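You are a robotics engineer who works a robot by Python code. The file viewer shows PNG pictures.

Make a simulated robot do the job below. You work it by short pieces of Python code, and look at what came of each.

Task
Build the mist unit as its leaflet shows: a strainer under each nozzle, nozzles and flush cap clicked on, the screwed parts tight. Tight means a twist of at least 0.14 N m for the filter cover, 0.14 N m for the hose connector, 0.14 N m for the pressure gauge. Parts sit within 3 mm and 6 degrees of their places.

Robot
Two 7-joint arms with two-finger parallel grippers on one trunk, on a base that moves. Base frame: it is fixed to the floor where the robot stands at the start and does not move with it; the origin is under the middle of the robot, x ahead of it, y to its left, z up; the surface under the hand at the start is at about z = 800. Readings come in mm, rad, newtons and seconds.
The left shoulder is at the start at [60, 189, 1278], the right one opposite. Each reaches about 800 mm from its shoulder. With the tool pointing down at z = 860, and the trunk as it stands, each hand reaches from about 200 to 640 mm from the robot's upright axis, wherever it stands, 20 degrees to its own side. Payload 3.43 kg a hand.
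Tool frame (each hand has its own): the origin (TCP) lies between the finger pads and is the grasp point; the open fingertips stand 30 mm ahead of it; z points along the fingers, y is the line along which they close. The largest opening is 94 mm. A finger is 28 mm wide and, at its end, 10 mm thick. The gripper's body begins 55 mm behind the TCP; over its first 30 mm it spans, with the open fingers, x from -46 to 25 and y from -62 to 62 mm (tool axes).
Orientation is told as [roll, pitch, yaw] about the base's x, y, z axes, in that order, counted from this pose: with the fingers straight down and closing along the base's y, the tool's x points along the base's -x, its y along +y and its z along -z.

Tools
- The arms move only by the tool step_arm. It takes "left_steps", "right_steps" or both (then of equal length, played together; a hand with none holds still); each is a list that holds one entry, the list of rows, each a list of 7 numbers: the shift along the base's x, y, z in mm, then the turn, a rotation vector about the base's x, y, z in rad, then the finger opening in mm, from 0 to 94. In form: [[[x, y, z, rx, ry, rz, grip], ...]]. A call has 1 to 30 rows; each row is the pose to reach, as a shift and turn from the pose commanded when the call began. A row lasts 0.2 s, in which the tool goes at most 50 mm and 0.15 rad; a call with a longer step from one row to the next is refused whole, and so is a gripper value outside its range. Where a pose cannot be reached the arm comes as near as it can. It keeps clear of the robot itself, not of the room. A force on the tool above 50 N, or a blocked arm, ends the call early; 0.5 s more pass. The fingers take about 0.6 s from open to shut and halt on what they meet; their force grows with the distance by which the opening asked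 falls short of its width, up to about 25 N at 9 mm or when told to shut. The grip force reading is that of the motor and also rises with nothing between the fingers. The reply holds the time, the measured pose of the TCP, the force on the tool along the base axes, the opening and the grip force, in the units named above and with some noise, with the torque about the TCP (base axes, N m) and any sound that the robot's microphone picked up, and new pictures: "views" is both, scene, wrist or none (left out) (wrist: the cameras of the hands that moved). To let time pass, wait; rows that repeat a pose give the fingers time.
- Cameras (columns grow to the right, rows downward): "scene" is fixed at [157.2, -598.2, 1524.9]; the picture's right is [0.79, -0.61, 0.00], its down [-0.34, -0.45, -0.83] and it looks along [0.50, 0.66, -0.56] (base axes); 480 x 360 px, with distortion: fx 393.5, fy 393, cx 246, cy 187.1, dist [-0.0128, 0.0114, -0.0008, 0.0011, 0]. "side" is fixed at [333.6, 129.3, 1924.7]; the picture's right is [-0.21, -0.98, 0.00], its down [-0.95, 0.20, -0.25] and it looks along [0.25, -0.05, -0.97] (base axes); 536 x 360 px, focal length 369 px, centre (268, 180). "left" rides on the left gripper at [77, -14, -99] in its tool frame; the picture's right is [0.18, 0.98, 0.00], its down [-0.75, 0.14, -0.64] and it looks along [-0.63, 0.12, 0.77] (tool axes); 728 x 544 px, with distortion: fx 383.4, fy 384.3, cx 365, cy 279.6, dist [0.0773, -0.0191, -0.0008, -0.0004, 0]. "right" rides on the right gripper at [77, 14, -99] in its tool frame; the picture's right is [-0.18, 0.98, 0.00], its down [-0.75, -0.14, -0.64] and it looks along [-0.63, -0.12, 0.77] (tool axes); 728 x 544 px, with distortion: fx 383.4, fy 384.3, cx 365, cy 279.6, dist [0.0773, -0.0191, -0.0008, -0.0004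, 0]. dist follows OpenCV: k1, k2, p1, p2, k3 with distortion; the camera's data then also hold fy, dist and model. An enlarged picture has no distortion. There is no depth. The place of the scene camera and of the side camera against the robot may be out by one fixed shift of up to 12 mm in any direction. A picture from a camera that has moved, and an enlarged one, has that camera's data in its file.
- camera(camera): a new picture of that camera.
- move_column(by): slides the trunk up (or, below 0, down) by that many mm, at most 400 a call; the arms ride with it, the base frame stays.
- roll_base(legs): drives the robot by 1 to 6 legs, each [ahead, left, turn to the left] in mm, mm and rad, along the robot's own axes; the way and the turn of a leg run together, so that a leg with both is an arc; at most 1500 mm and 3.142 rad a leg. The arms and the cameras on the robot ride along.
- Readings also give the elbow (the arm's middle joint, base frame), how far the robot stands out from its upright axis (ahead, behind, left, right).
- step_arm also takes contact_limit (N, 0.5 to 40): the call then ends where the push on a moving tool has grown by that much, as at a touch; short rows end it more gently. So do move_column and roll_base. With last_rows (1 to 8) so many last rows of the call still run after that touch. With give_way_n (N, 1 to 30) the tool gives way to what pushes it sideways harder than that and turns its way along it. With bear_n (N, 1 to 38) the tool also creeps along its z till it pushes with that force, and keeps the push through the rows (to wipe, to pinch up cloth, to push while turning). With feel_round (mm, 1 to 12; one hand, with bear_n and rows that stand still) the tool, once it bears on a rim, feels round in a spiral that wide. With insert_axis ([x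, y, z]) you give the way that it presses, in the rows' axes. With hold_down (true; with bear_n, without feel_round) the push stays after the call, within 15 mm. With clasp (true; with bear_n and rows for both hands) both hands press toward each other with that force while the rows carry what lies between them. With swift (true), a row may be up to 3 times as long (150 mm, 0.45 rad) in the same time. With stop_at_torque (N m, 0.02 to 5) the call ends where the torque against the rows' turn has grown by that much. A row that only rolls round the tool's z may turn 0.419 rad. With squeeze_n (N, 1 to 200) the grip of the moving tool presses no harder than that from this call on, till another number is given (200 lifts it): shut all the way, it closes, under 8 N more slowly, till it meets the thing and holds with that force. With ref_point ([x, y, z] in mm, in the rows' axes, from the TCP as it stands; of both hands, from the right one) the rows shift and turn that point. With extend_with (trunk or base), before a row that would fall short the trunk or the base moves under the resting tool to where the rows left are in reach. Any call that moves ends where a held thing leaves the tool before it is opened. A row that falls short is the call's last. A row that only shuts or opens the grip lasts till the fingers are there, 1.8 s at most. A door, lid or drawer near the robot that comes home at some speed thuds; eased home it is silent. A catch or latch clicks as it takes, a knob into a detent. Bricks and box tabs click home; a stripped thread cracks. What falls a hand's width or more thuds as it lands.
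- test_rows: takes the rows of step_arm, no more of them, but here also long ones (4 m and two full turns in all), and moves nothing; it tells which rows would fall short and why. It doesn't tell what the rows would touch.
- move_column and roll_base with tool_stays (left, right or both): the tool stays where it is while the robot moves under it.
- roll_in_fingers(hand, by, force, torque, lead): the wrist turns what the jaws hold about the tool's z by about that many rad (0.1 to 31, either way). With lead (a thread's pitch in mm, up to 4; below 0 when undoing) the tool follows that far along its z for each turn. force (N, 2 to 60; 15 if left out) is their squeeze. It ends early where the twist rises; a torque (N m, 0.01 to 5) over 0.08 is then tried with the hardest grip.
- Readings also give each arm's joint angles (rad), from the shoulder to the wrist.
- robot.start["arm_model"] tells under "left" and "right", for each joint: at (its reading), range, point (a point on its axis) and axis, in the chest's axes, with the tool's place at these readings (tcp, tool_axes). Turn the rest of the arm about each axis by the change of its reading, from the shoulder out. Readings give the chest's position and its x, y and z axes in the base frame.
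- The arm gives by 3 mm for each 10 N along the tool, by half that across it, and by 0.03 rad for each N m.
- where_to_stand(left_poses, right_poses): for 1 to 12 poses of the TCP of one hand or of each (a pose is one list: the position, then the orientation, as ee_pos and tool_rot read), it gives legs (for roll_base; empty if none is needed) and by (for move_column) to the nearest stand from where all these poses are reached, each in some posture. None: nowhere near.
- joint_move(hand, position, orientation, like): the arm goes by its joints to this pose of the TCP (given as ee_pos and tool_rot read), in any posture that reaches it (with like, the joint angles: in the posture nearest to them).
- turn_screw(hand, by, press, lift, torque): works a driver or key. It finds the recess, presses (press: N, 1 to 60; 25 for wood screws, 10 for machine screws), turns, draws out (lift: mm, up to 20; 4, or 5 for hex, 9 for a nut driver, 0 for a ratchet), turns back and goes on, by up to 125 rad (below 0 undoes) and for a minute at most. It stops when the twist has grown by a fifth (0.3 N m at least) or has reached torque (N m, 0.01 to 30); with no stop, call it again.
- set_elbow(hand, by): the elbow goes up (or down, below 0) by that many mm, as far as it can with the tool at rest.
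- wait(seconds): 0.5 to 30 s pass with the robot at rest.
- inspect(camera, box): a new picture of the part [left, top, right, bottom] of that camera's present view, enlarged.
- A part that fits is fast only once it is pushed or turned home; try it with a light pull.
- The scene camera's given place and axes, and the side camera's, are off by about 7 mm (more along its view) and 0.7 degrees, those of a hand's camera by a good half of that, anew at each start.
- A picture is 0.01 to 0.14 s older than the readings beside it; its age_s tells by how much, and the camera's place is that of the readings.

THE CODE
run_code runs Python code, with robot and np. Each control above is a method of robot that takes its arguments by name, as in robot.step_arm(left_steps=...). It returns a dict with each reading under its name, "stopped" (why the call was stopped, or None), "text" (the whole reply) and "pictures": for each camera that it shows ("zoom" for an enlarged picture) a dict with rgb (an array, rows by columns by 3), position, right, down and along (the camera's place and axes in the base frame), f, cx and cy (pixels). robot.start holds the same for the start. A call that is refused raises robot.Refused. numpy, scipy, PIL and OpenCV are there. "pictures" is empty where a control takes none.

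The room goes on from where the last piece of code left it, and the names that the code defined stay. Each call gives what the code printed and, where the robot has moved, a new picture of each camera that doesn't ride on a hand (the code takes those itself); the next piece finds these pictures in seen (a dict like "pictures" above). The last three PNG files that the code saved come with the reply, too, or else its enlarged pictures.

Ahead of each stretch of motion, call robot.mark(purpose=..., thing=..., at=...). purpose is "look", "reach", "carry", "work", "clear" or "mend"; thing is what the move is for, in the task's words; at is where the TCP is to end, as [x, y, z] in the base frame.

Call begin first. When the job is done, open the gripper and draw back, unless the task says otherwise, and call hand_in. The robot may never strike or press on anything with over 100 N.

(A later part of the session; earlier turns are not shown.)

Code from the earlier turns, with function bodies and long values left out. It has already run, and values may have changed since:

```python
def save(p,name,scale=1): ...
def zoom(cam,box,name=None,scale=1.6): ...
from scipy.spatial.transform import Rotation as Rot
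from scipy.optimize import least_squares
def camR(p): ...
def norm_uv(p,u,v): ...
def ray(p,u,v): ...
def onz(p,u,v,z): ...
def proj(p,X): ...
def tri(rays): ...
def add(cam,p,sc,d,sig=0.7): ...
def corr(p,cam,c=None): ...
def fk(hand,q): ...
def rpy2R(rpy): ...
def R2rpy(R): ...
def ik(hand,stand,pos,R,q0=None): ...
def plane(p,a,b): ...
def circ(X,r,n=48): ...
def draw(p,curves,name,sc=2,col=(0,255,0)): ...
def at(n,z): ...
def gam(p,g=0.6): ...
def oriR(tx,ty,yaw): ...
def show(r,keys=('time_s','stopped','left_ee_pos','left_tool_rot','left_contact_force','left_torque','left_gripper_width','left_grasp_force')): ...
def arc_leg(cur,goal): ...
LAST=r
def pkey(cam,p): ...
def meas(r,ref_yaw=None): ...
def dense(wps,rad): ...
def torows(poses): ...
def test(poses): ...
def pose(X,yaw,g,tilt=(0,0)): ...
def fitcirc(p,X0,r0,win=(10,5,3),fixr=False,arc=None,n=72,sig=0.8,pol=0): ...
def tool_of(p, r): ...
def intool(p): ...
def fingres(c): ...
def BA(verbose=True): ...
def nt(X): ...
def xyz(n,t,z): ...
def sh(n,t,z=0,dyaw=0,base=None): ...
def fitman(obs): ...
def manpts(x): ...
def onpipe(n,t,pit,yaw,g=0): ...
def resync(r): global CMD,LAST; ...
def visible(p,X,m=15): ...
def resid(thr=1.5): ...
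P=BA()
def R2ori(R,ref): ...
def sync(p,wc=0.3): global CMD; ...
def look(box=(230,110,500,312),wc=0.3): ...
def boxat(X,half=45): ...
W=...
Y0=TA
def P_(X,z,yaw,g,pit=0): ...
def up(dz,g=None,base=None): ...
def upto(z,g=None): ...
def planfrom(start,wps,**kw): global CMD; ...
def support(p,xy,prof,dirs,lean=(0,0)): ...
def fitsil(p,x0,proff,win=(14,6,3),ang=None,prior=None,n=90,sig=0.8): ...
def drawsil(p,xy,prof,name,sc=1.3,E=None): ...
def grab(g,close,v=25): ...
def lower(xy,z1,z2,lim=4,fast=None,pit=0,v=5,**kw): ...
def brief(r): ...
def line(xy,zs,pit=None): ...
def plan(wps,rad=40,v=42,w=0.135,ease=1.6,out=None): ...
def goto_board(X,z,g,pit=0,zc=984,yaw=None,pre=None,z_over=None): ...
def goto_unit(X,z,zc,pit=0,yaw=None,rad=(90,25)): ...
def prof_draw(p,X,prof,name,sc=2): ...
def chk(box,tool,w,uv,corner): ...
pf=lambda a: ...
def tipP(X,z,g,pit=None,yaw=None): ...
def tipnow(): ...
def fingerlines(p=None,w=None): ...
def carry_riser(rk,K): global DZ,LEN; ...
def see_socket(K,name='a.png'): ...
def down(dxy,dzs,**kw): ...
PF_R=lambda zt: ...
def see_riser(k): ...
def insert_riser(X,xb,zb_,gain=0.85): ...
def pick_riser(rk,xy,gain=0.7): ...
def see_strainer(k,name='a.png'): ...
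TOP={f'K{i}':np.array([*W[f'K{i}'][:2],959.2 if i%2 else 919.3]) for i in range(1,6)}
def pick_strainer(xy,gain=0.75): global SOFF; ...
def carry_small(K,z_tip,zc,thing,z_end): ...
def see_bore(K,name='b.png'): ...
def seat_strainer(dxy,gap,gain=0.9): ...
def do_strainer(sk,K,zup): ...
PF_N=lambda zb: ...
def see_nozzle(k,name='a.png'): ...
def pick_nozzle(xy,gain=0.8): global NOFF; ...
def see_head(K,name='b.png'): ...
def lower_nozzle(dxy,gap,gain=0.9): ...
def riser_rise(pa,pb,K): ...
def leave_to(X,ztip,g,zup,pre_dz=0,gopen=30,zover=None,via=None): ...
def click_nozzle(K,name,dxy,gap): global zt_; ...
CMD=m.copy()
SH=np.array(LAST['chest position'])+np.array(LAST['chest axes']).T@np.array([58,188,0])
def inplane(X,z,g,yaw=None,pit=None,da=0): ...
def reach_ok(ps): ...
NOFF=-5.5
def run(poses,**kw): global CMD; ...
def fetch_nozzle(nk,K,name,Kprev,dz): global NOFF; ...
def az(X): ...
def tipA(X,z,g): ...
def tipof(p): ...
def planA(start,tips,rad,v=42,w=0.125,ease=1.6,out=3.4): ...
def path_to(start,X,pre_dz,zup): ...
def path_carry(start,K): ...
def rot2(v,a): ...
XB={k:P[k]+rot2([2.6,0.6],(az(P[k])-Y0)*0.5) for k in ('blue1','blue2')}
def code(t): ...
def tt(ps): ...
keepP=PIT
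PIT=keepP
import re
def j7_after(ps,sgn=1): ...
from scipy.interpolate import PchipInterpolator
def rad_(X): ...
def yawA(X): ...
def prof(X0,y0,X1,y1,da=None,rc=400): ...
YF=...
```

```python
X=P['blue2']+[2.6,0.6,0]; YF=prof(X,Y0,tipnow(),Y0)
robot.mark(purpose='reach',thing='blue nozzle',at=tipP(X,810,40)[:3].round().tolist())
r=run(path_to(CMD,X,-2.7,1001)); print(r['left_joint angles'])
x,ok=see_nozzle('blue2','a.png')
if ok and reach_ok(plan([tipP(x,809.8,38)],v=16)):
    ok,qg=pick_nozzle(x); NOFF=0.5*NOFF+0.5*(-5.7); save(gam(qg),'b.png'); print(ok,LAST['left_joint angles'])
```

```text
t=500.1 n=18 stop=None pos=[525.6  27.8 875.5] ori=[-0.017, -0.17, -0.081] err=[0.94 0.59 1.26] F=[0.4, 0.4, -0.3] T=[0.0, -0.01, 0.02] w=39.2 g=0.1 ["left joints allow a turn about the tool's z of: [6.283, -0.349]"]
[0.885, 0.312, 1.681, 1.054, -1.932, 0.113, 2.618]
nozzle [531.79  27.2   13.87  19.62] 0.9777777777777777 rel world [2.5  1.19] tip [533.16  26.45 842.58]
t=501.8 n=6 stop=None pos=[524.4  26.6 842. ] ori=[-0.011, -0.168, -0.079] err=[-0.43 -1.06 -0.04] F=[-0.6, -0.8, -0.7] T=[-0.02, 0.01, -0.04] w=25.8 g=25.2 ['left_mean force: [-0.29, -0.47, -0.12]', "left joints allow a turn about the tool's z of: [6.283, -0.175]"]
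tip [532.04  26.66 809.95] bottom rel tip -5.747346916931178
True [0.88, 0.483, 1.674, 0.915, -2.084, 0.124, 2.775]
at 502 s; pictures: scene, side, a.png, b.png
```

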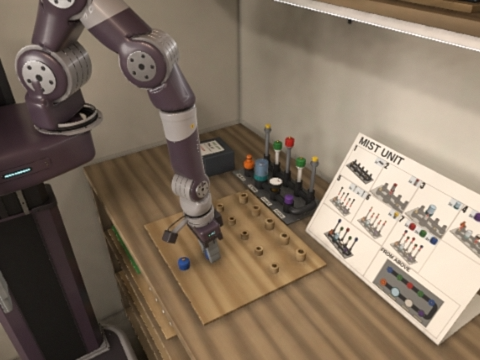

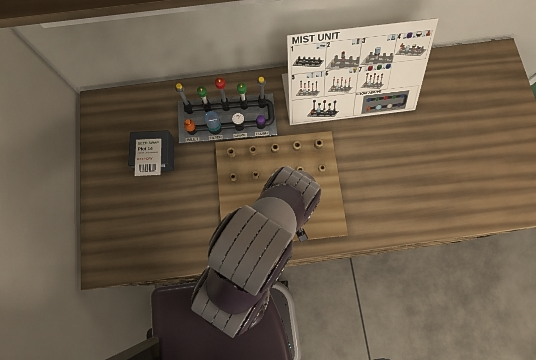

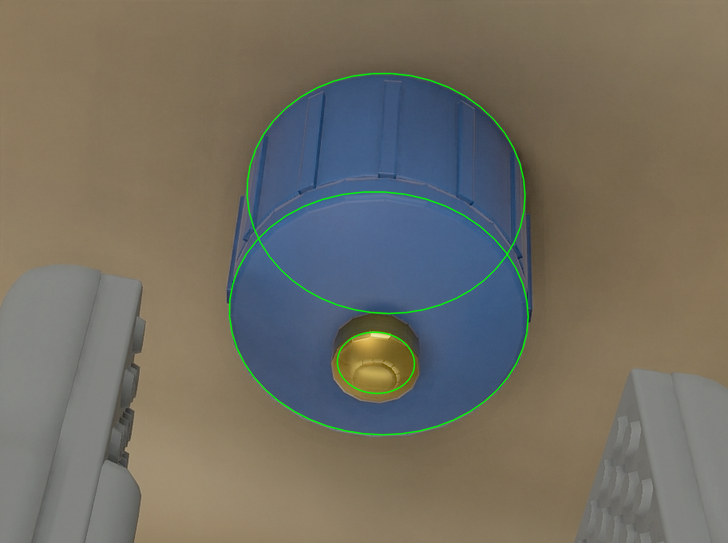

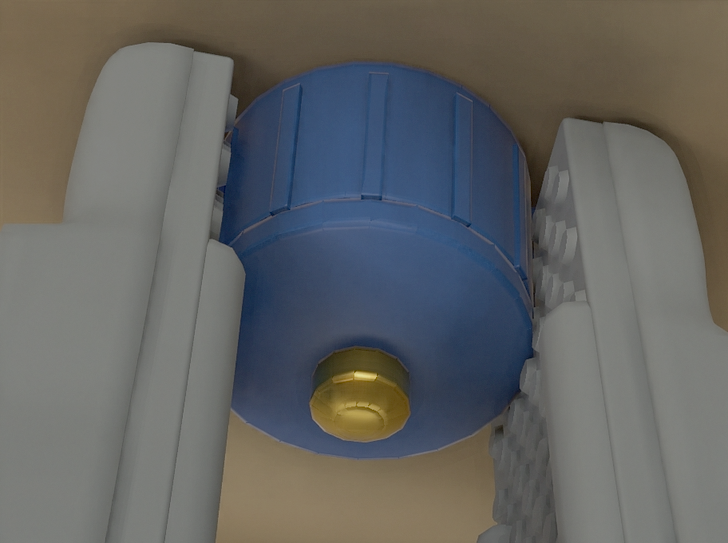

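```python
K='K5'; res={}
for da in (None,0.2,0.25,0.3,0.35,0.4,0.45,0.5):
    YF=prof(tipnow(),CMD[5],TOP[K],Y0,da); ps=path_carry(CMD,K); res[da]=(reach_ok(ps),ps)
print({k:v[0] for k,v in res.items()})
if res[None][0] and res[0.3][0] and res[0.4][0]:
    ps=res[0.4][1] if not res[0.25][0] else res[None][1]
    print([np.r_[tipof(p).round(),round(p[5],2)].tolist() for p in ps])
    robot.mark(purpose='carry',thing='blue nozzle',at=tipP(TOP[K]+[1.5,0,0],TOP[K][2]-3,0)[:3].round().tolist())
    r=run(ps); print(r['left_joint angles'],r['left_elbow'])
    dxy,gap,ok=see_head(K,'b.png'); print(dxy,gap,ok)
```

```text
{None: True, 0.2: False, 0.25: True, 0.3: True, 0.35: True, 0.4: True, 0.45: True, 0.5: True}
[[532.0, 27.0, 822.0, -0.08], [537.0, 27.0, 859.0, -0.08], [565.0, 27.0, 887.0, -0.08], [600.0, 27.0, 906.0, -0.08], [635.0, 28.0, 925.0, -0.08], [671.0, 28.0, 944.0, -0.08], [706.0, 29.0, 963.0, -0.08], [742.0, 29.0, 979.0, -0.08], [780.0, 30.0, 992.0, -0.08], [820.0, 30.0, 999.0, -0.08], [858.0, 30.0, 1003.0, -0.08], [881.0, 31.0, 1002.0, -0.08], [885.0, 31.0, 992.0, -0.08], [885.0, 31.0, 990.0, -0.08]]
t=505.4 n=14 stop=None pos=[ 878.7   30.3 1021.9] ori=[-0.017, -0.172, -0.08] err=[ 0.73 -1.12 -0.54] F=[-0.6, -1.1, 0.4] T=[0.02, 0.0, -0.02] w=25.8 g=24.7 ["left joints allow a turn about the tool's z of: [3.142, -2.618]"]
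[1.353, 1.4, -0.34, 1.166, -0.051, 0.744, 0.255] [618.6, 108.2, 1362.3]
strainer [884.94  31.13 958.3 ] 3.0 collar [885.83  30.85 949.7 ] 0.92 ring [885.66  30.87 949.7 ] 0.98 rel world [1.96 0.06] nozzle [885.68  30.08] 0.98 vs fingers [0.22 0.12] riser-nozzle [-0.03  0.79]
[-0.03  0.79] 34.5226612340515 True
at 505 s; pictures: scene, side, b.png
```

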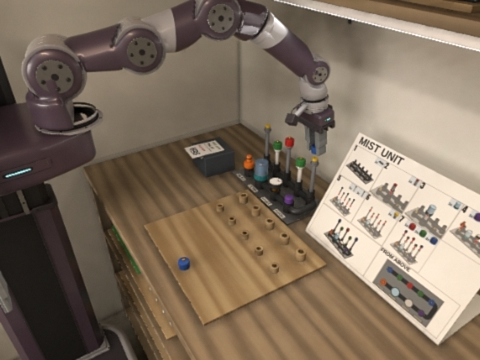

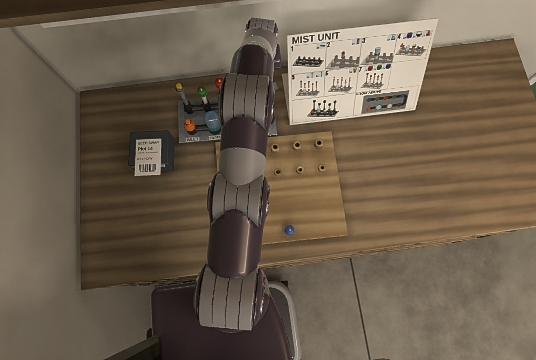

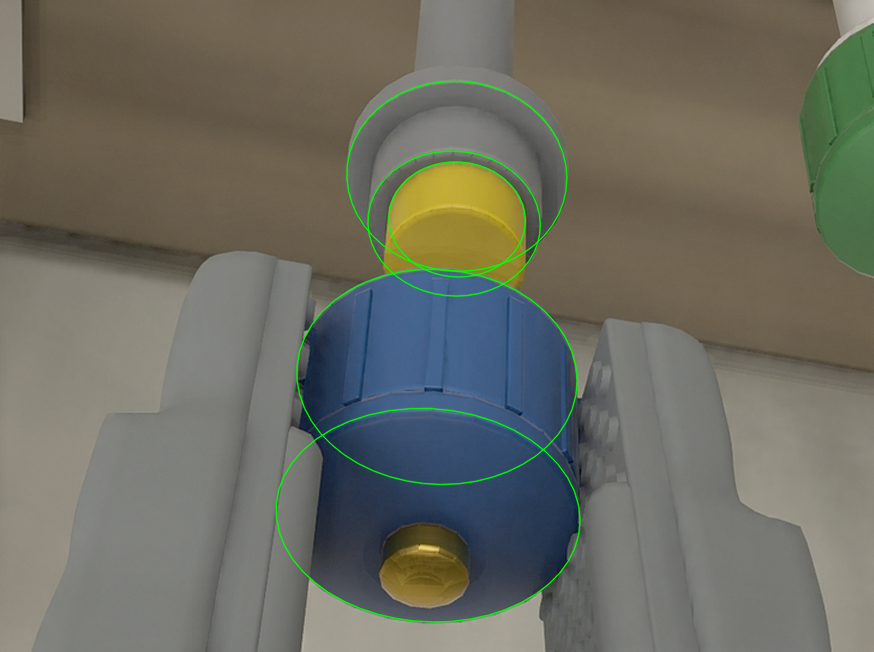

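```python
print(click_nozzle('K5','blue nozzle',dxy,gap))
```

```text
t=508.0 n=12 stop=stopped in row 10 (left hand): the force on the tool changed by as much as was asked; the commanded pose now lies on the row's line, as far along as the tool got pos=[879.6  32.4 993. ] ori=[-0.017, -0.174, -0.08] err=[ 1.46  1.07 10.25] F=[0.4, -0.6, 1.5] T=[0.01, -0.03, -0.01] w=25.8 g=24.6 ["left joints allow a turn about the tool's z of: [3.142, -2.618]", "stopped in row 10 (left hand): the force on the tool changed by as much as was asked; the commanded pose now lies on the row's line, as far along as the tool got"]
above seat 5.2764808233620215
t=509.5 n=7 stop=None pos=[877.9  31.3 988.5] ori=[-0.017, -0.18, -0.083] err=[-1.7 -1.1  7.5] F=[0.3, 0.3, 13.1] T=[0.07, -0.03, 0.02] w=25.8 g=25.2 ['left_mean force: [0.11, 0.95, 11.76]', "left joints allow a turn about the tool's z of: [3.142, -2.618]", 'heard: snap']
t=510.7 n=4 stop=None pos=[878.7  33.2 990. ] ori=[-0.015, -0.173, -0.083] err=[-0.9   0.8  -1.08] F=[0.4, -0.4, -0.2] T=[-0.02, 0.01, 0.0] w=25.8 g=24.8 ["left joints allow a turn about the tool's z of: [3.142, -2.618]"]
('snap', 1.5, (np.float64(2.7), 0.98))
at 511 s; pictures: scene, side, c.png
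```

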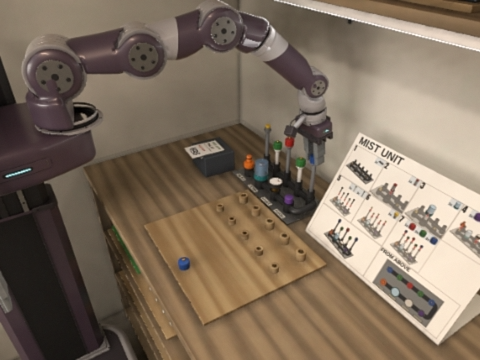

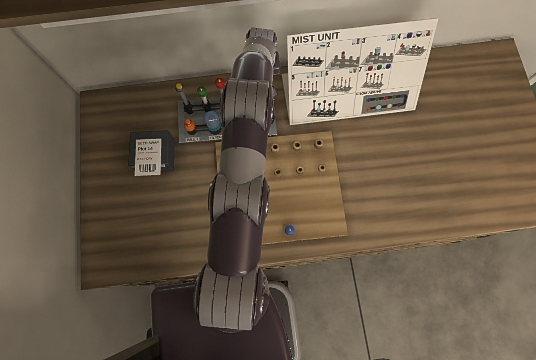

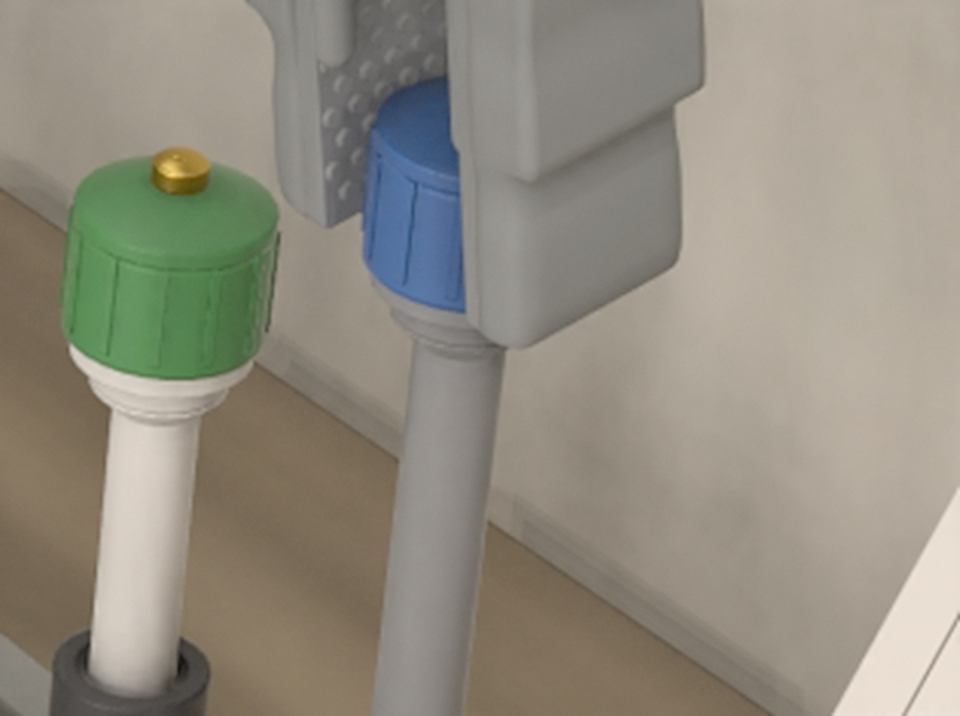

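```python
X=XB['blue1']+[0,0.8,0]; T0=tipnow()
for OFF in (0,0.15,0.3,0.4,0.5):
    yp=az(X)+OFF; row=[]
    for di in (None,-0.1,0,0.1,0.2,0.3,0.4):
        YF=prof(X,yp,T0,Y0,di); pa_=path_to(CMD,X,-2.7,1001); g_=tipA(X,809.8,0)
        c=code(tt(np.vstack([pa_,up(-16,base=pa_[-1]),g_])))[:7]; oks=[]
        if c=='ok':
            for da in (None,-0.2,-0.1,-0.05,0,0.05,0.1,0.15,0.2,0.3,0.45):
                YF=prof(X,yp,TOP['K1'],Y0,da); pb_=path_carry(g_,'K1'); ps=np.vstack([pa_[4:-3],g_,pb_[:-2]])
                if code(tt(ps[:30]))=='ok': oks.append(da)
        row.append((di,c,oks))
    print(OFF,row)
```

```text
0 [(None, ' row 15', []), (-0.1, ' row 15', []), (0, ' row 15', []), (0.1, ' row 15', []), (0.2, ' row 15', []), (0.3, ' row 15', []), (0.4, ' row 15', [])]
0.15 [(None, 'ok', [0, 0.05, 0.1, 0.15]), (-0.1, 'ok', [0, 0.05, 0.1, 0.15]), (0, 'ok', [0, 0.05, 0.1, 0.15]), (0.1, 'ok', [0, 0.05, 0.1, 0.15]), (0.2, 'ok', [0, 0.05, 0.1, 0.15]), (0.3, 'ok', [0, 0.05, 0.1, 0.15]), (0.4, 'ok', [0, 0.05, 0.1, 0.15])]
0.3 [(None, ' row 16', []), (-0.1, ' row 16', []), (0, ' row 16', []), (0.1, ' row 16', []), (0.2, ' row 16', []), (0.3, ' row 16', []), (0.4, ' row 16', [])]
0.4 [(None, ' row 16', []), (-0.1, ' row 16', []), (0, ' row 16', []), (0.1, ' row 16', []), (0.2, ' row 16', []), (0.3, ' row 16', []), (0.4, ' row 16', [])]
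0.5 [(None, ' row 16', []), (-0.1, ' row 16', []), (0, ' row 16', []), (0.1, ' row 16', []), (0.2, ' row 16', []), (0.3, ' row 16', []), (0.4, ' row 16', [])]
at 511 s; pictures: scene, side
```

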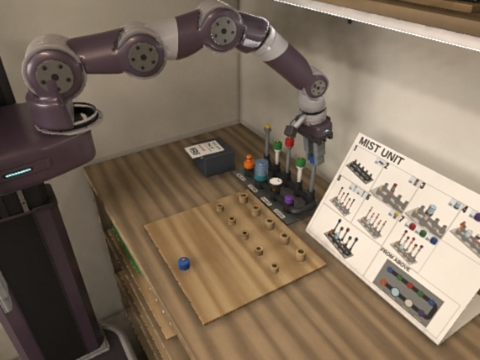

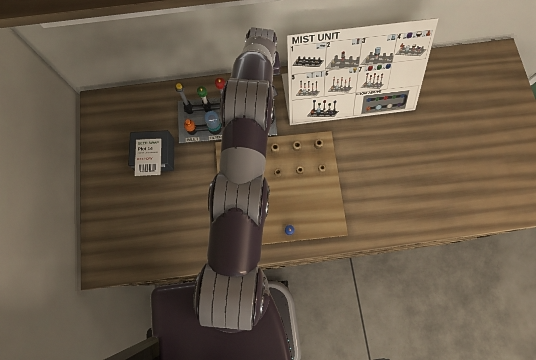

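```python
for di in (None,0.1):
    row=[]
    for OFF in (0.05,0.08,0.1,0.12,0.14,0.16,0.18,0.2,0.22,0.25,0.28):
        yp=az(X)+OFF; YF=prof(X,yp,T0,Y0,di); pa_=path_to(CMD,X,-2.7,1001); g_=tipA(X,809.8,0)
        row.append((OFF,code(tt(np.vstack([pa_,up(-16,base=pa_[-1]),g_])))[:7]))
    print(di,row)
print([np.r_[tipof(p).round(),round(rad_(tipof(p))),round(p[5]-az(tipof(p)),2)].tolist() for p in pa_])
def yconst(off,X1):
    def f(X):
        s=np.clip((rad_(X)-430)/(rad_(X1)-25-430),0,1); s=s*s*(3-2*s); return (az(X)+off)*(1-s)+Y0*s
    return f
row=[]
for OFF in (-0.1,-0.05,0,0.03,0.06,0.09,0.12,0.15,0.18,0.21,0.25,0.3,0.35):
    YF=yconst(OFF,T0); pa_=path_to(CMD,X,-2.7,1001); g_=tipA(X,809.8,0)
    row.append((OFF,code(tt(np.vstack([pa_,up(-16,base=pa_[-1]),g_])))[:7]))
print(row)
```

```text
None [(0.05, 'ok'), (0.08, 'ok'), (0.1, 'ok'), (0.12, 'ok'), (0.14, 'ok'), (0.16, 'ok'), (0.18, 'ok'), (0.2, ' row 15'), (0.22, ' row 16'), (0.25, ' row 15'), (0.28, ' row 16')]
0.1 [(0.05, 'ok'), (0.08, 'ok'), (0.1, 'ok'), (0.12, 'ok'), (0.14, 'ok'), (0.16, 'ok'), (0.18, 'ok'), (0.2, ' row 15'), (0.22, ' row 16'), (0.25, ' row 15'), (0.28, ' row 16')]
[[887.0, 32.0, 957.0, 591.0, 0.21], [887.0, 32.0, 956.0, 591.0, 0.21], [887.0, 32.0, 956.0, 591.0, 0.21], [887.0, 32.0, 968.0, 591.0, 0.21], [876.0, 32.0, 998.0, 581.0, 0.21], [838.0, 32.0, 988.0, 544.0, 0.18], [801.0, 33.0, 978.0, 508.0, 0.16], [763.0, 33.0, 967.0, 473.0, 0.14], [725.0, 34.0, 957.0, 437.0, 0.12], [687.0, 35.0, 947.0, 402.0, 0.11], [649.0, 35.0, 936.0, 368.0, 0.1], [611.0, 36.0, 926.0, 334.0, 0.1], [573.0, 36.0, 916.0, 301.0, 0.11], [535.0, 37.0, 906.0, 270.0, 0.14], [497.0, 37.0, 895.0, 240.0, 0.19], [462.0, 38.0, 880.0, 215.0, 0.27], [459.0, 38.0, 856.0, 213.0, 0.28], [459.0, 38.0, 844.0, 213.0, 0.28], [459.0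, 38.0, 842.0, 213.0, 0.28]]
[(-0.1, ' row 16'), (-0.05, ' row 15'), (0, 'ok'), (0.03, 'ok'), (0.06, 'ok'), (0.09, 'ok'), (0.12, ' row 15'), (0.15, ' row 16'), (0.18, ' row 15'), (0.21, ' row 16'), (0.25, ' row 16'), (0.3, ' row 16'), (0.35, ' row 16')]
at 511 s; pictures: scene, side
```

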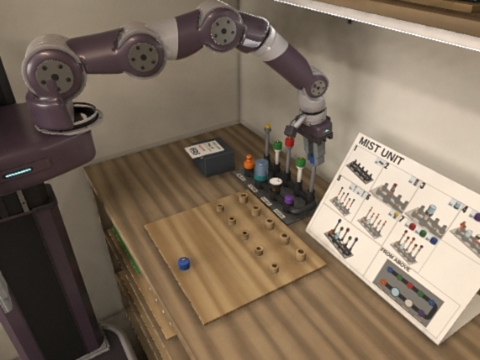

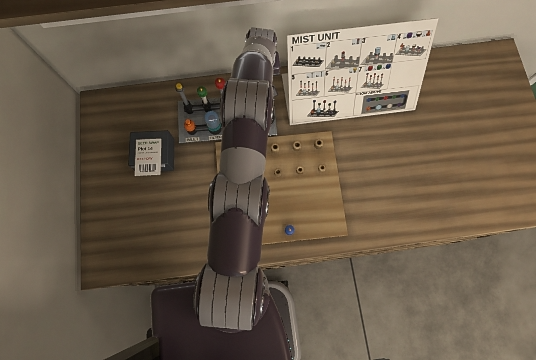

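```python
yp=az(X)+0.12; YF=prof(X,yp,T0,Y0,None)
robot.mark(purpose='reach',thing='blue nozzle',at=tipA(X,810,40)[:3].round().tolist())
r=run(path_to(CMD,X,-2.9,1001)); print(r['left_joint angles'])
x,ok=see_nozzle('blue1','a.png')
if ok:
    t=tipnow(); c=t[:2]+0.8*(x[:2]-t[:2]); g_=tipP(c,809.8,38,yaw=yp)
    if reach_ok(plan([g_],v=16)):
        r=grab(g_,0,v=16); qg=look(boxat([[c[0],c[1],815]],58),wc=0.4); t=tipnow(); NOFF=0.5*(804.2-t[2])+0.5*(-5.7)
        save(gam(qg),'b.png'); print('tip',t,NOFF,r['left_joint angles'])
```

```text
t=515.1 n=19 stop=None pos=[453.   42.7 873.1] ori=[-0.112, -0.125, -0.741] err=[-0.95 -0.09 -1.14] F=[0.2, -1.0, 0.5] T=[-0.05, 0.0, 0.0] w=39.0 g=0.1 ["left joints allow a turn about the tool's z of: [2.967, -2.793]"]
[0.777, 1.079, 0.543, 2.133, 0.031, -0.784, 0.113]
nozzle [458.72  36.45  13.87  19.61] 0.9333333333333333 rel world [ 2.04 -1.09] tip [458.31  38.5  841.44]
t=516.8 n=6 stop=None pos=[452.5  41.6 841.9] ori=[-0.112, -0.122, -0.741] err=[-0.78 -0.15 -0.14] F=[-0.2, -0.1, 0.1] T=[-0.04, -0.01, 0.0] w=26.6 g=24.7 ['left_mean force: [0.07, 0.02, 0.33]', "left joints allow a turn about the tool's z of: [2.967, -2.793]"]
tip [457.85  36.58 809.67] -5.584514392830419 [0.768, 1.182, 0.548, 2.023, 0.033, -0.778, 0.12]
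at 517 s; pictures: scene, side, a.png, b.png
```

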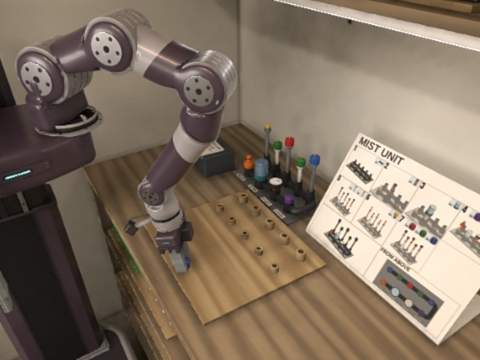

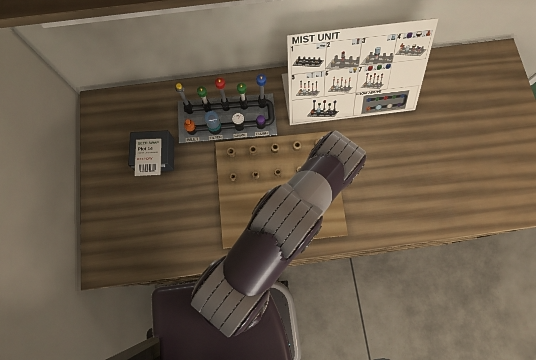

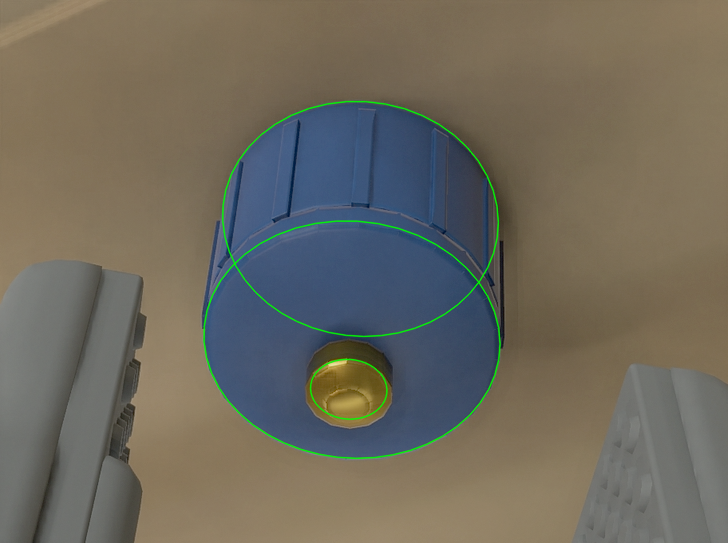

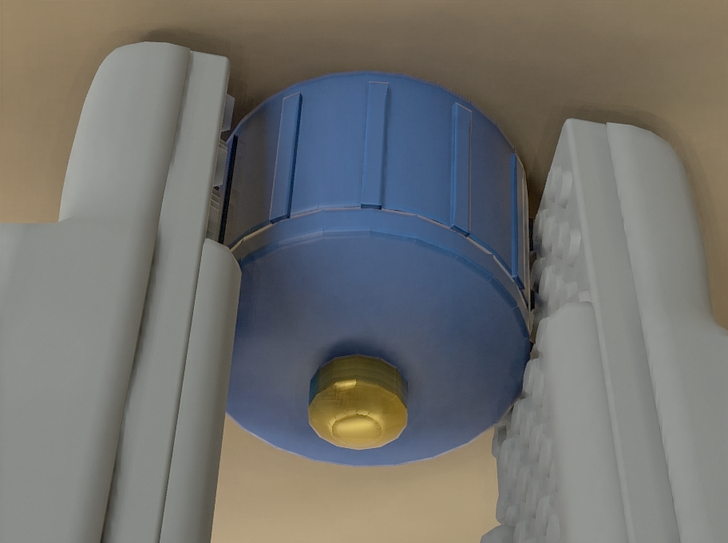

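```python
K='K1'; res={}
for rc in (400,460):
    for da in (-0.2,-0.15,-0.1,-0.05,-0.025,0,0.025,0.05,0.075,0.1,0.125,0.15,0.2,0.25):
        YF=prof(tipnow(),CMD[5],TOP[K],Y0,da,rc); ps=path_carry(CMD,K); res[rc,da]=(reach_ok(ps),ps)
    print(rc,[(k[1],int(v[0])) for k,v in res.items() if k[0]==rc])
print([np.r_[tipof(p).round(),round(rad_(tipof(p))),round(p[5],2),round(p[5]-az(tipof(p)),2)].tolist() for p in res[400,0.05][1]])
```

```text
400 [(-0.2, 0), (-0.15, 0), (-0.1, 0), (-0.05, 0), (-0.025, 0), (0, 1), (0.025, 1), (0.05, 1), (0.075, 1), (0.1, 1), (0.125, 1), (0.15, 0), (0.2, 0), (0.25, 0)]
460 [(-0.2, 0), (-0.15, 0), (-0.1, 0), (-0.05, 0), (-0.025, 1), (0, 1), (0.025, 1), (0.05, 1), (0.075, 1), (0.1, 1), (0.125, 1), (0.15, 0), (0.2, 0), (0.25, 0)]
[[458.0, 37.0, 823.0, 213.0, -0.74, 0.13], [464.0, 40.0, 861.0, 215.0, -0.74, 0.1], [494.0, 55.0, 884.0, 226.0, -0.72, -0.03], [530.0, 73.0, 897.0, 245.0, -0.61, -0.07], [566.0, 91.0, 911.0, 268.0, -0.5, -0.09], [601.0, 109.0, 925.0, 295.0, -0.39, -0.08], [637.0, 127.0, 939.0, 325.0, -0.28, -0.06], [673.0, 146.0, 953.0, 357.0, -0.17, -0.02], [709.0, 164.0, 967.0, 390.0, -0.06, 0.03], [744.0, 182.0, 980.0, 424.0, -0.03, 0.02], [781.0, 200.0, 990.0, 460.0, -0.03, -0.03], [817.0, 219.0, 997.0, 498.0, -0.04, -0.07], [854.0, 238.0, 1001.0, 536.0, -0.05, -0.13], [890.0, 256.0, 1004.0, 573.0, -0.08, -0.18], [911.0, 267.0, 1002.0, 595.0, -0.08, -0.2], [916.0, 269.0, 992.0, 599.0, -0.08, -0.2], [916.0, 269.0, 990.0, 599.0, -0.08, -0.2]]
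at 517 s; pictures: scene, side
```

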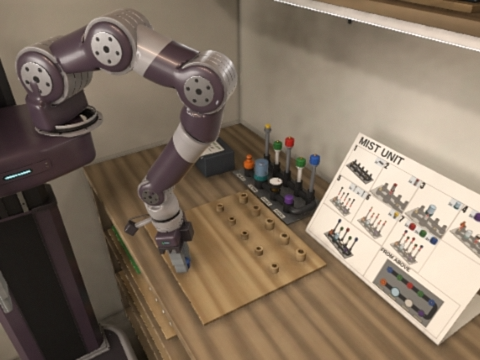

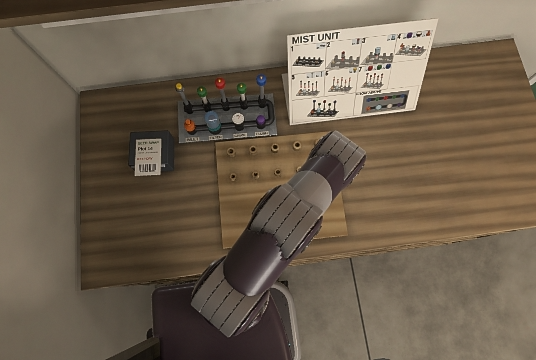

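```python
YF=prof(tipnow(),CMD[5],TOP[K],Y0,0.06,400); ps=path_carry(CMD,K)
robot.mark(purpose='carry',thing='blue nozzle',at=tipP(TOP[K]+[1.5,0,0],TOP[K][2]-3,0)[:3].round().tolist())
r=run(ps); print(r['left_joint angles'],r['left_elbow'])
dxy,gap,ok=see_head(K,'b.png'); print(dxy,gap,ok)
```

```text
t=521.6 n=17 stop=None pos=[ 908.5  269.2 1022.7] ori=[-0.014, -0.17, -0.087] err=[ 0.08 -0.16  0.26] F=[-0.2, 0.4, 0.3] T=[0.01, -0.01, 0.01] w=26.6 g=24.9 ["left joints allow a turn about the tool's z of: [2.618, -3.142]"]
[1.787, 1.297, -0.068, 0.939, 0.049, 0.805, -0.25] [629.7, 237.7, 1349.8]
strainer [916.03 268.51 958.3 ] 3.0 collar [916.39 269.22 949.7 ] 0.95 ring [916.2  269.16 949.7 ] 0.98 rel world [2.05 0.41] nozzle [916.61 268.36] 1.0 vs fingers [ 0.94 -0.02] riser-nozzle [-0.41  0.79]
[-0.41  0.79] 35.23101094009667 True
at 522 s; pictures: scene, side, b.png
```

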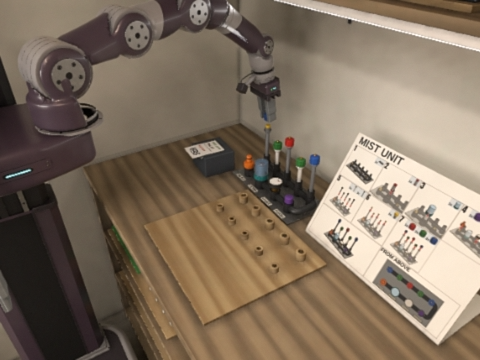

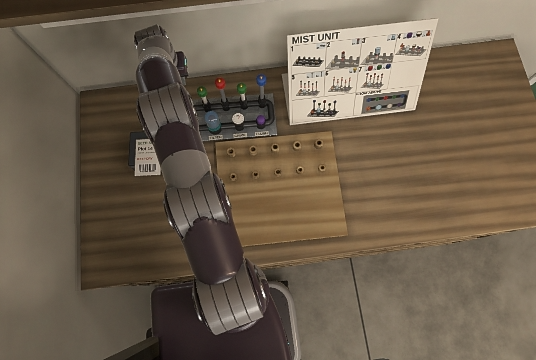

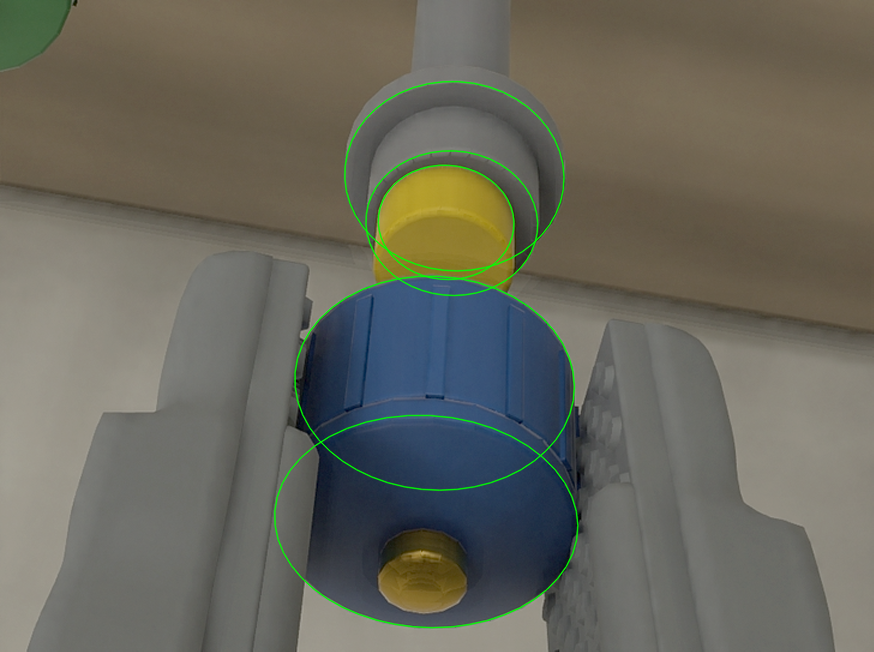

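```python
print(click_nozzle('K1','blue nozzle',dxy,gap))
```

```text
t=524.2 n=12 stop=stopped in row 10 (left hand): the force on the tool changed by as much as was asked; the commanded pose now lies on the row's line, as far along as the tool got pos=[908.4 269.6 993.6] ori=[-0.014, -0.172, -0.087] err=[ 0.33 -0.08 10.98] F=[-0.2, 0.4, 0.2] T=[0.0, -0.01, -0.02] w=26.6 g=24.8 ["left joints allow a turn about the tool's z of: [2.618, -3.142]", "stopped in row 10 (left hand): the force on the tool changed by as much as was asked; the commanded pose now lies on the row's line, as far along as the tool got"]
above seat 6.000735113457154
t=525.6 n=7 stop=None pos=[907.4 269.4 988. ] ori=[-0.014, -0.176, -0.088] err=[-1.  -0.2  6.4] F=[-0.8, -0.3, 11.4] T=[-0.02, 0.04, -0.02] w=26.6 g=25.1 ['left_mean force: [-0.64, -0.08, 11.73]', "left joints allow a turn about the tool's z of: [2.618, -3.142]", 'heard: snap']
t=526.6 n=4 stop=None pos=[909.  270.5 989.1] ori=[-0.012, -0.172, -0.089] err=[ 0.6   0.9  -1.66] F=[-1.0, -0.3, -0.6] T=[-0.05, 0.01, -0.01] w=26.6 g=24.9 ["left joints allow a turn about the tool's z of: [2.618, -3.142]"]
('snap', 1.1000000000000227, (np.float64(2.0), 0.95))
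at 527 s; pictures: scene, side, c.png
```

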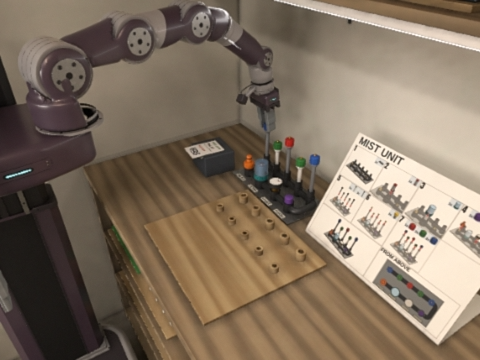

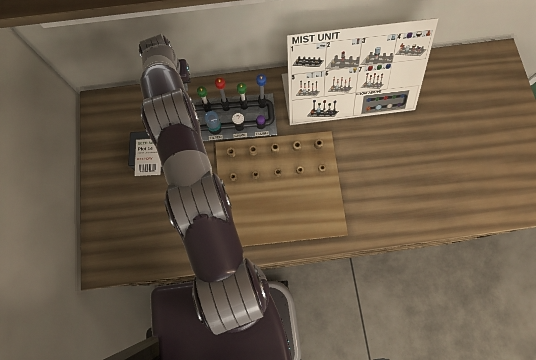

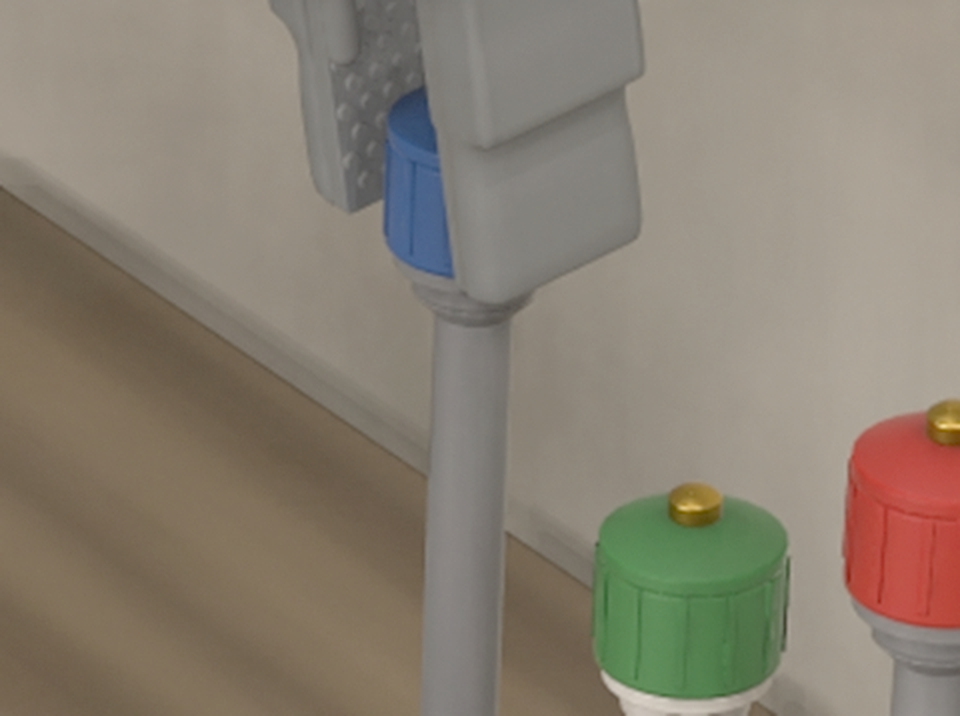

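```python
pre=[up(-1.8),up(-2.6)]; o=up(-2.6,38); pre.append(o); t0=tipof(o)
end=tipP([740,335],1015,90)
ps=np.vstack([pre,planfrom(o,[tipP(t0,1003,38),end],rad=[14],out=2.4)])
robot.mark(purpose='clear',thing='blue nozzle',at=end[:3].round().tolist())
r=run(ps); print(r['left_joint angles'])
pS=zoom('scene',[232,112,332,222]); pT=zoom('side',[174,68,284,150])
save(gam(pS),'a.png',1.5); save(gam(pT),'b.png',1.5)
save(gam(zoom('scene',[310,130,480,330])),'c.png',1.5)
```

```text
t=529.4 n=11 stop=None pos=[ 731.1  337.  1047.6] ori=[-0.012, -0.174, -0.089] err=[-1.67  1.39  0.36] F=[-0.1, -0.2, 0.0] T=[-0.03, -0.01, -0.03] w=90.4 g=0.1 ["left joints allow a turn about the tool's z of: [2.269, -3.665]"]
[2.016, 0.677, 0.26, 1.735, 0.239, 0.318, -0.668]
at 529 s; pictures: scene, side, a.png, b.png, c.png
```

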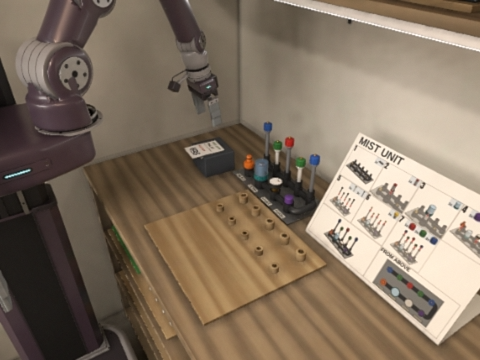

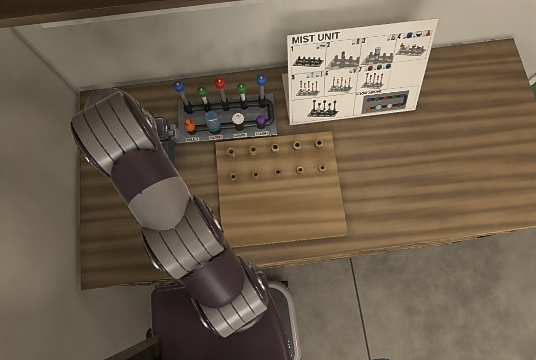

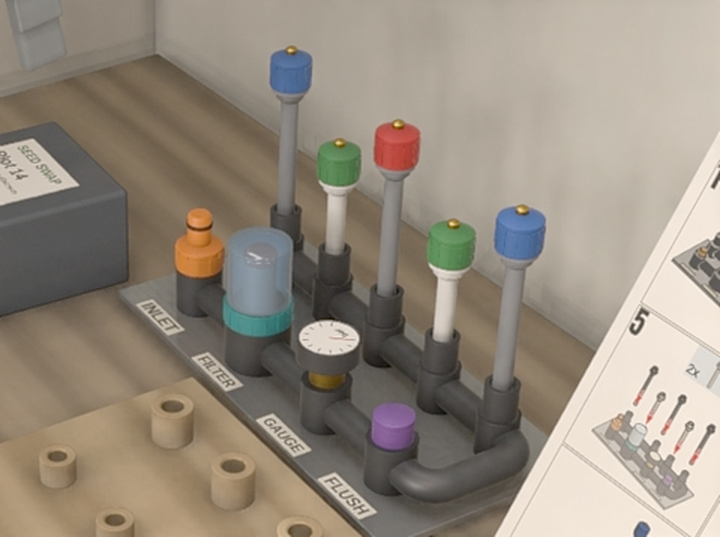

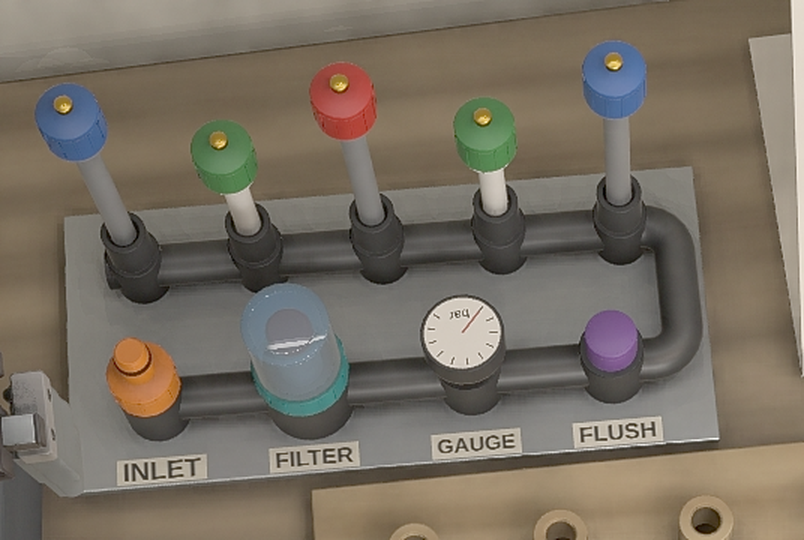

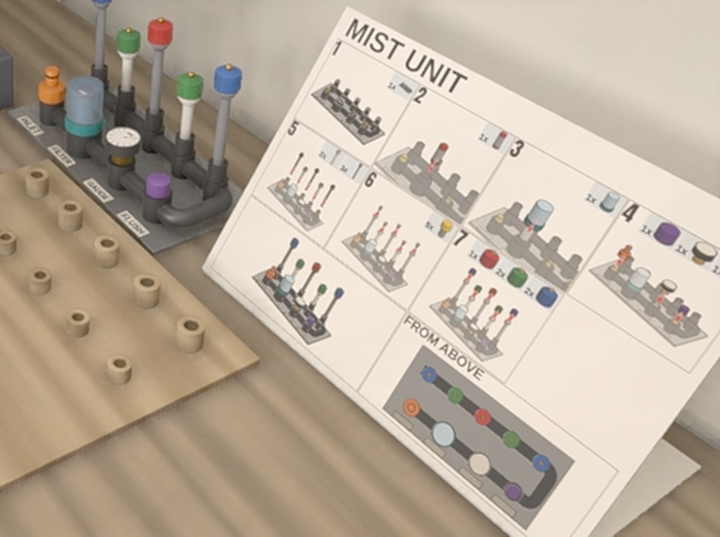

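```python
from scipy import ndimage as ndi
def box_round(cam,X,hw):
    p=corr(robot.camera(camera=cam)['pictures'][cam],cam); uv=proj(p,X)[0]
    return [int(uv[0]-hw),int(uv[1]-hw*0.75),int(uv[0]+hw),int(uv[1]+hw*0.75)]
def brass(cam,X):
    p=corr(zoom(cam,box_round(cam,X,44)),cam); im=p['rgb'].astype(float); uv=proj(p,X)[0]
    R_,G_,B_=im[...,0],im[...,1],im[...,2]
    m=(R_>1.9*B_)&(G_>1.5*B_)&(G_>0.6*R_)&(G_<0.98*R_)&(R_>60)
    yy,xx=np.mgrid[:m.shape[0],:m.shape[1]]; m&=np.hypot(xx-uv[0],yy-uv[1])<22
    m=ndi.binary_fill_holes(ndi.binary_closing(m,iterations=2)); lab,n=ndi.label(m)
    k=1+np.argmax(ndi.sum(m,lab,range(1,n+1))); ys,xs=np.nonzero(lab==k)
    return p,np.array([xs.mean(),ys.mean()]),len(xs)
res={}
for K in ('K1','K2','K3','K4','K5'):
    X0=TOP[K]+[0,0,15]; obs=[brass(c,X0) for c in ('scene','side')]
    s=least_squares(lambda X:np.concatenate([proj(p,X)[0]-uv for p,uv,_ in obs]),X0); res[K]=s.x
    print(K,'brass tip',s.x.round(1),'off the socket axis',(s.x[:2]-W[K][:2]).round(1),'over the riser top',round(s.x[2]-TOP[K][2],1),'px',s.fun.round(1),[o[2] for o in obs])
save(gam(zoom('scene',[256,116,326,176])),'a.png',2)
```

```text
K1 brass tip [915.3 269.  975.9] off the socket axis [1.1 0.2] over the riser top 16.7 px [-0.1  0.   0.  -0.1] [78, 148]
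K2 brass tip [907.1 209.3 935.8] off the socket axis [0.6 0. ] over the riser top 16.5 px [ 0. -0. -0.  0.] [90, 153]
K3 brass tip [899.8 149.9 976. ] off the socket axis [0.9 0.2] over the riser top 16.8 px [-0.2  0.1  0.1 -0.2] [84, 148]
K4 brass tip [892.9  90.5 935.7] off the socket axis [1.5 0.3] over the riser top 16.4 px [-0.  0.  0. -0.] [110, 148]
K5 brass tip [884.3  30.9 975.4] off the socket axis [0.6 0.1] over the riser top 16.2 px [-0.2  0.1  0.1 -0.2] [113, 142]
at 529 s; pictures: a.png
```

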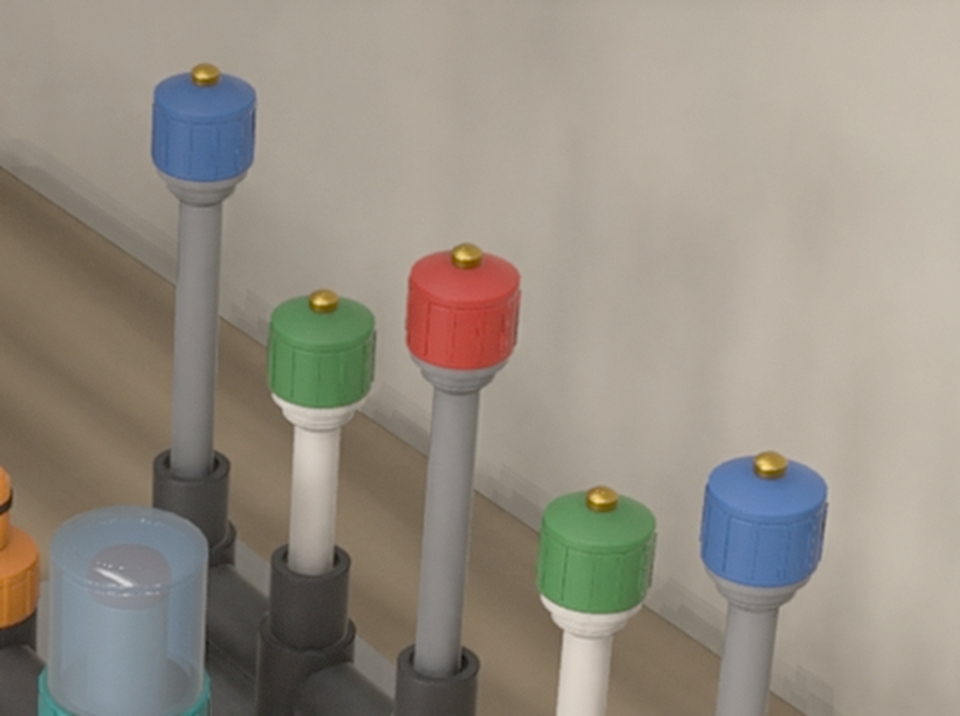

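Request:
hand_in()

```text
Handed in.
```

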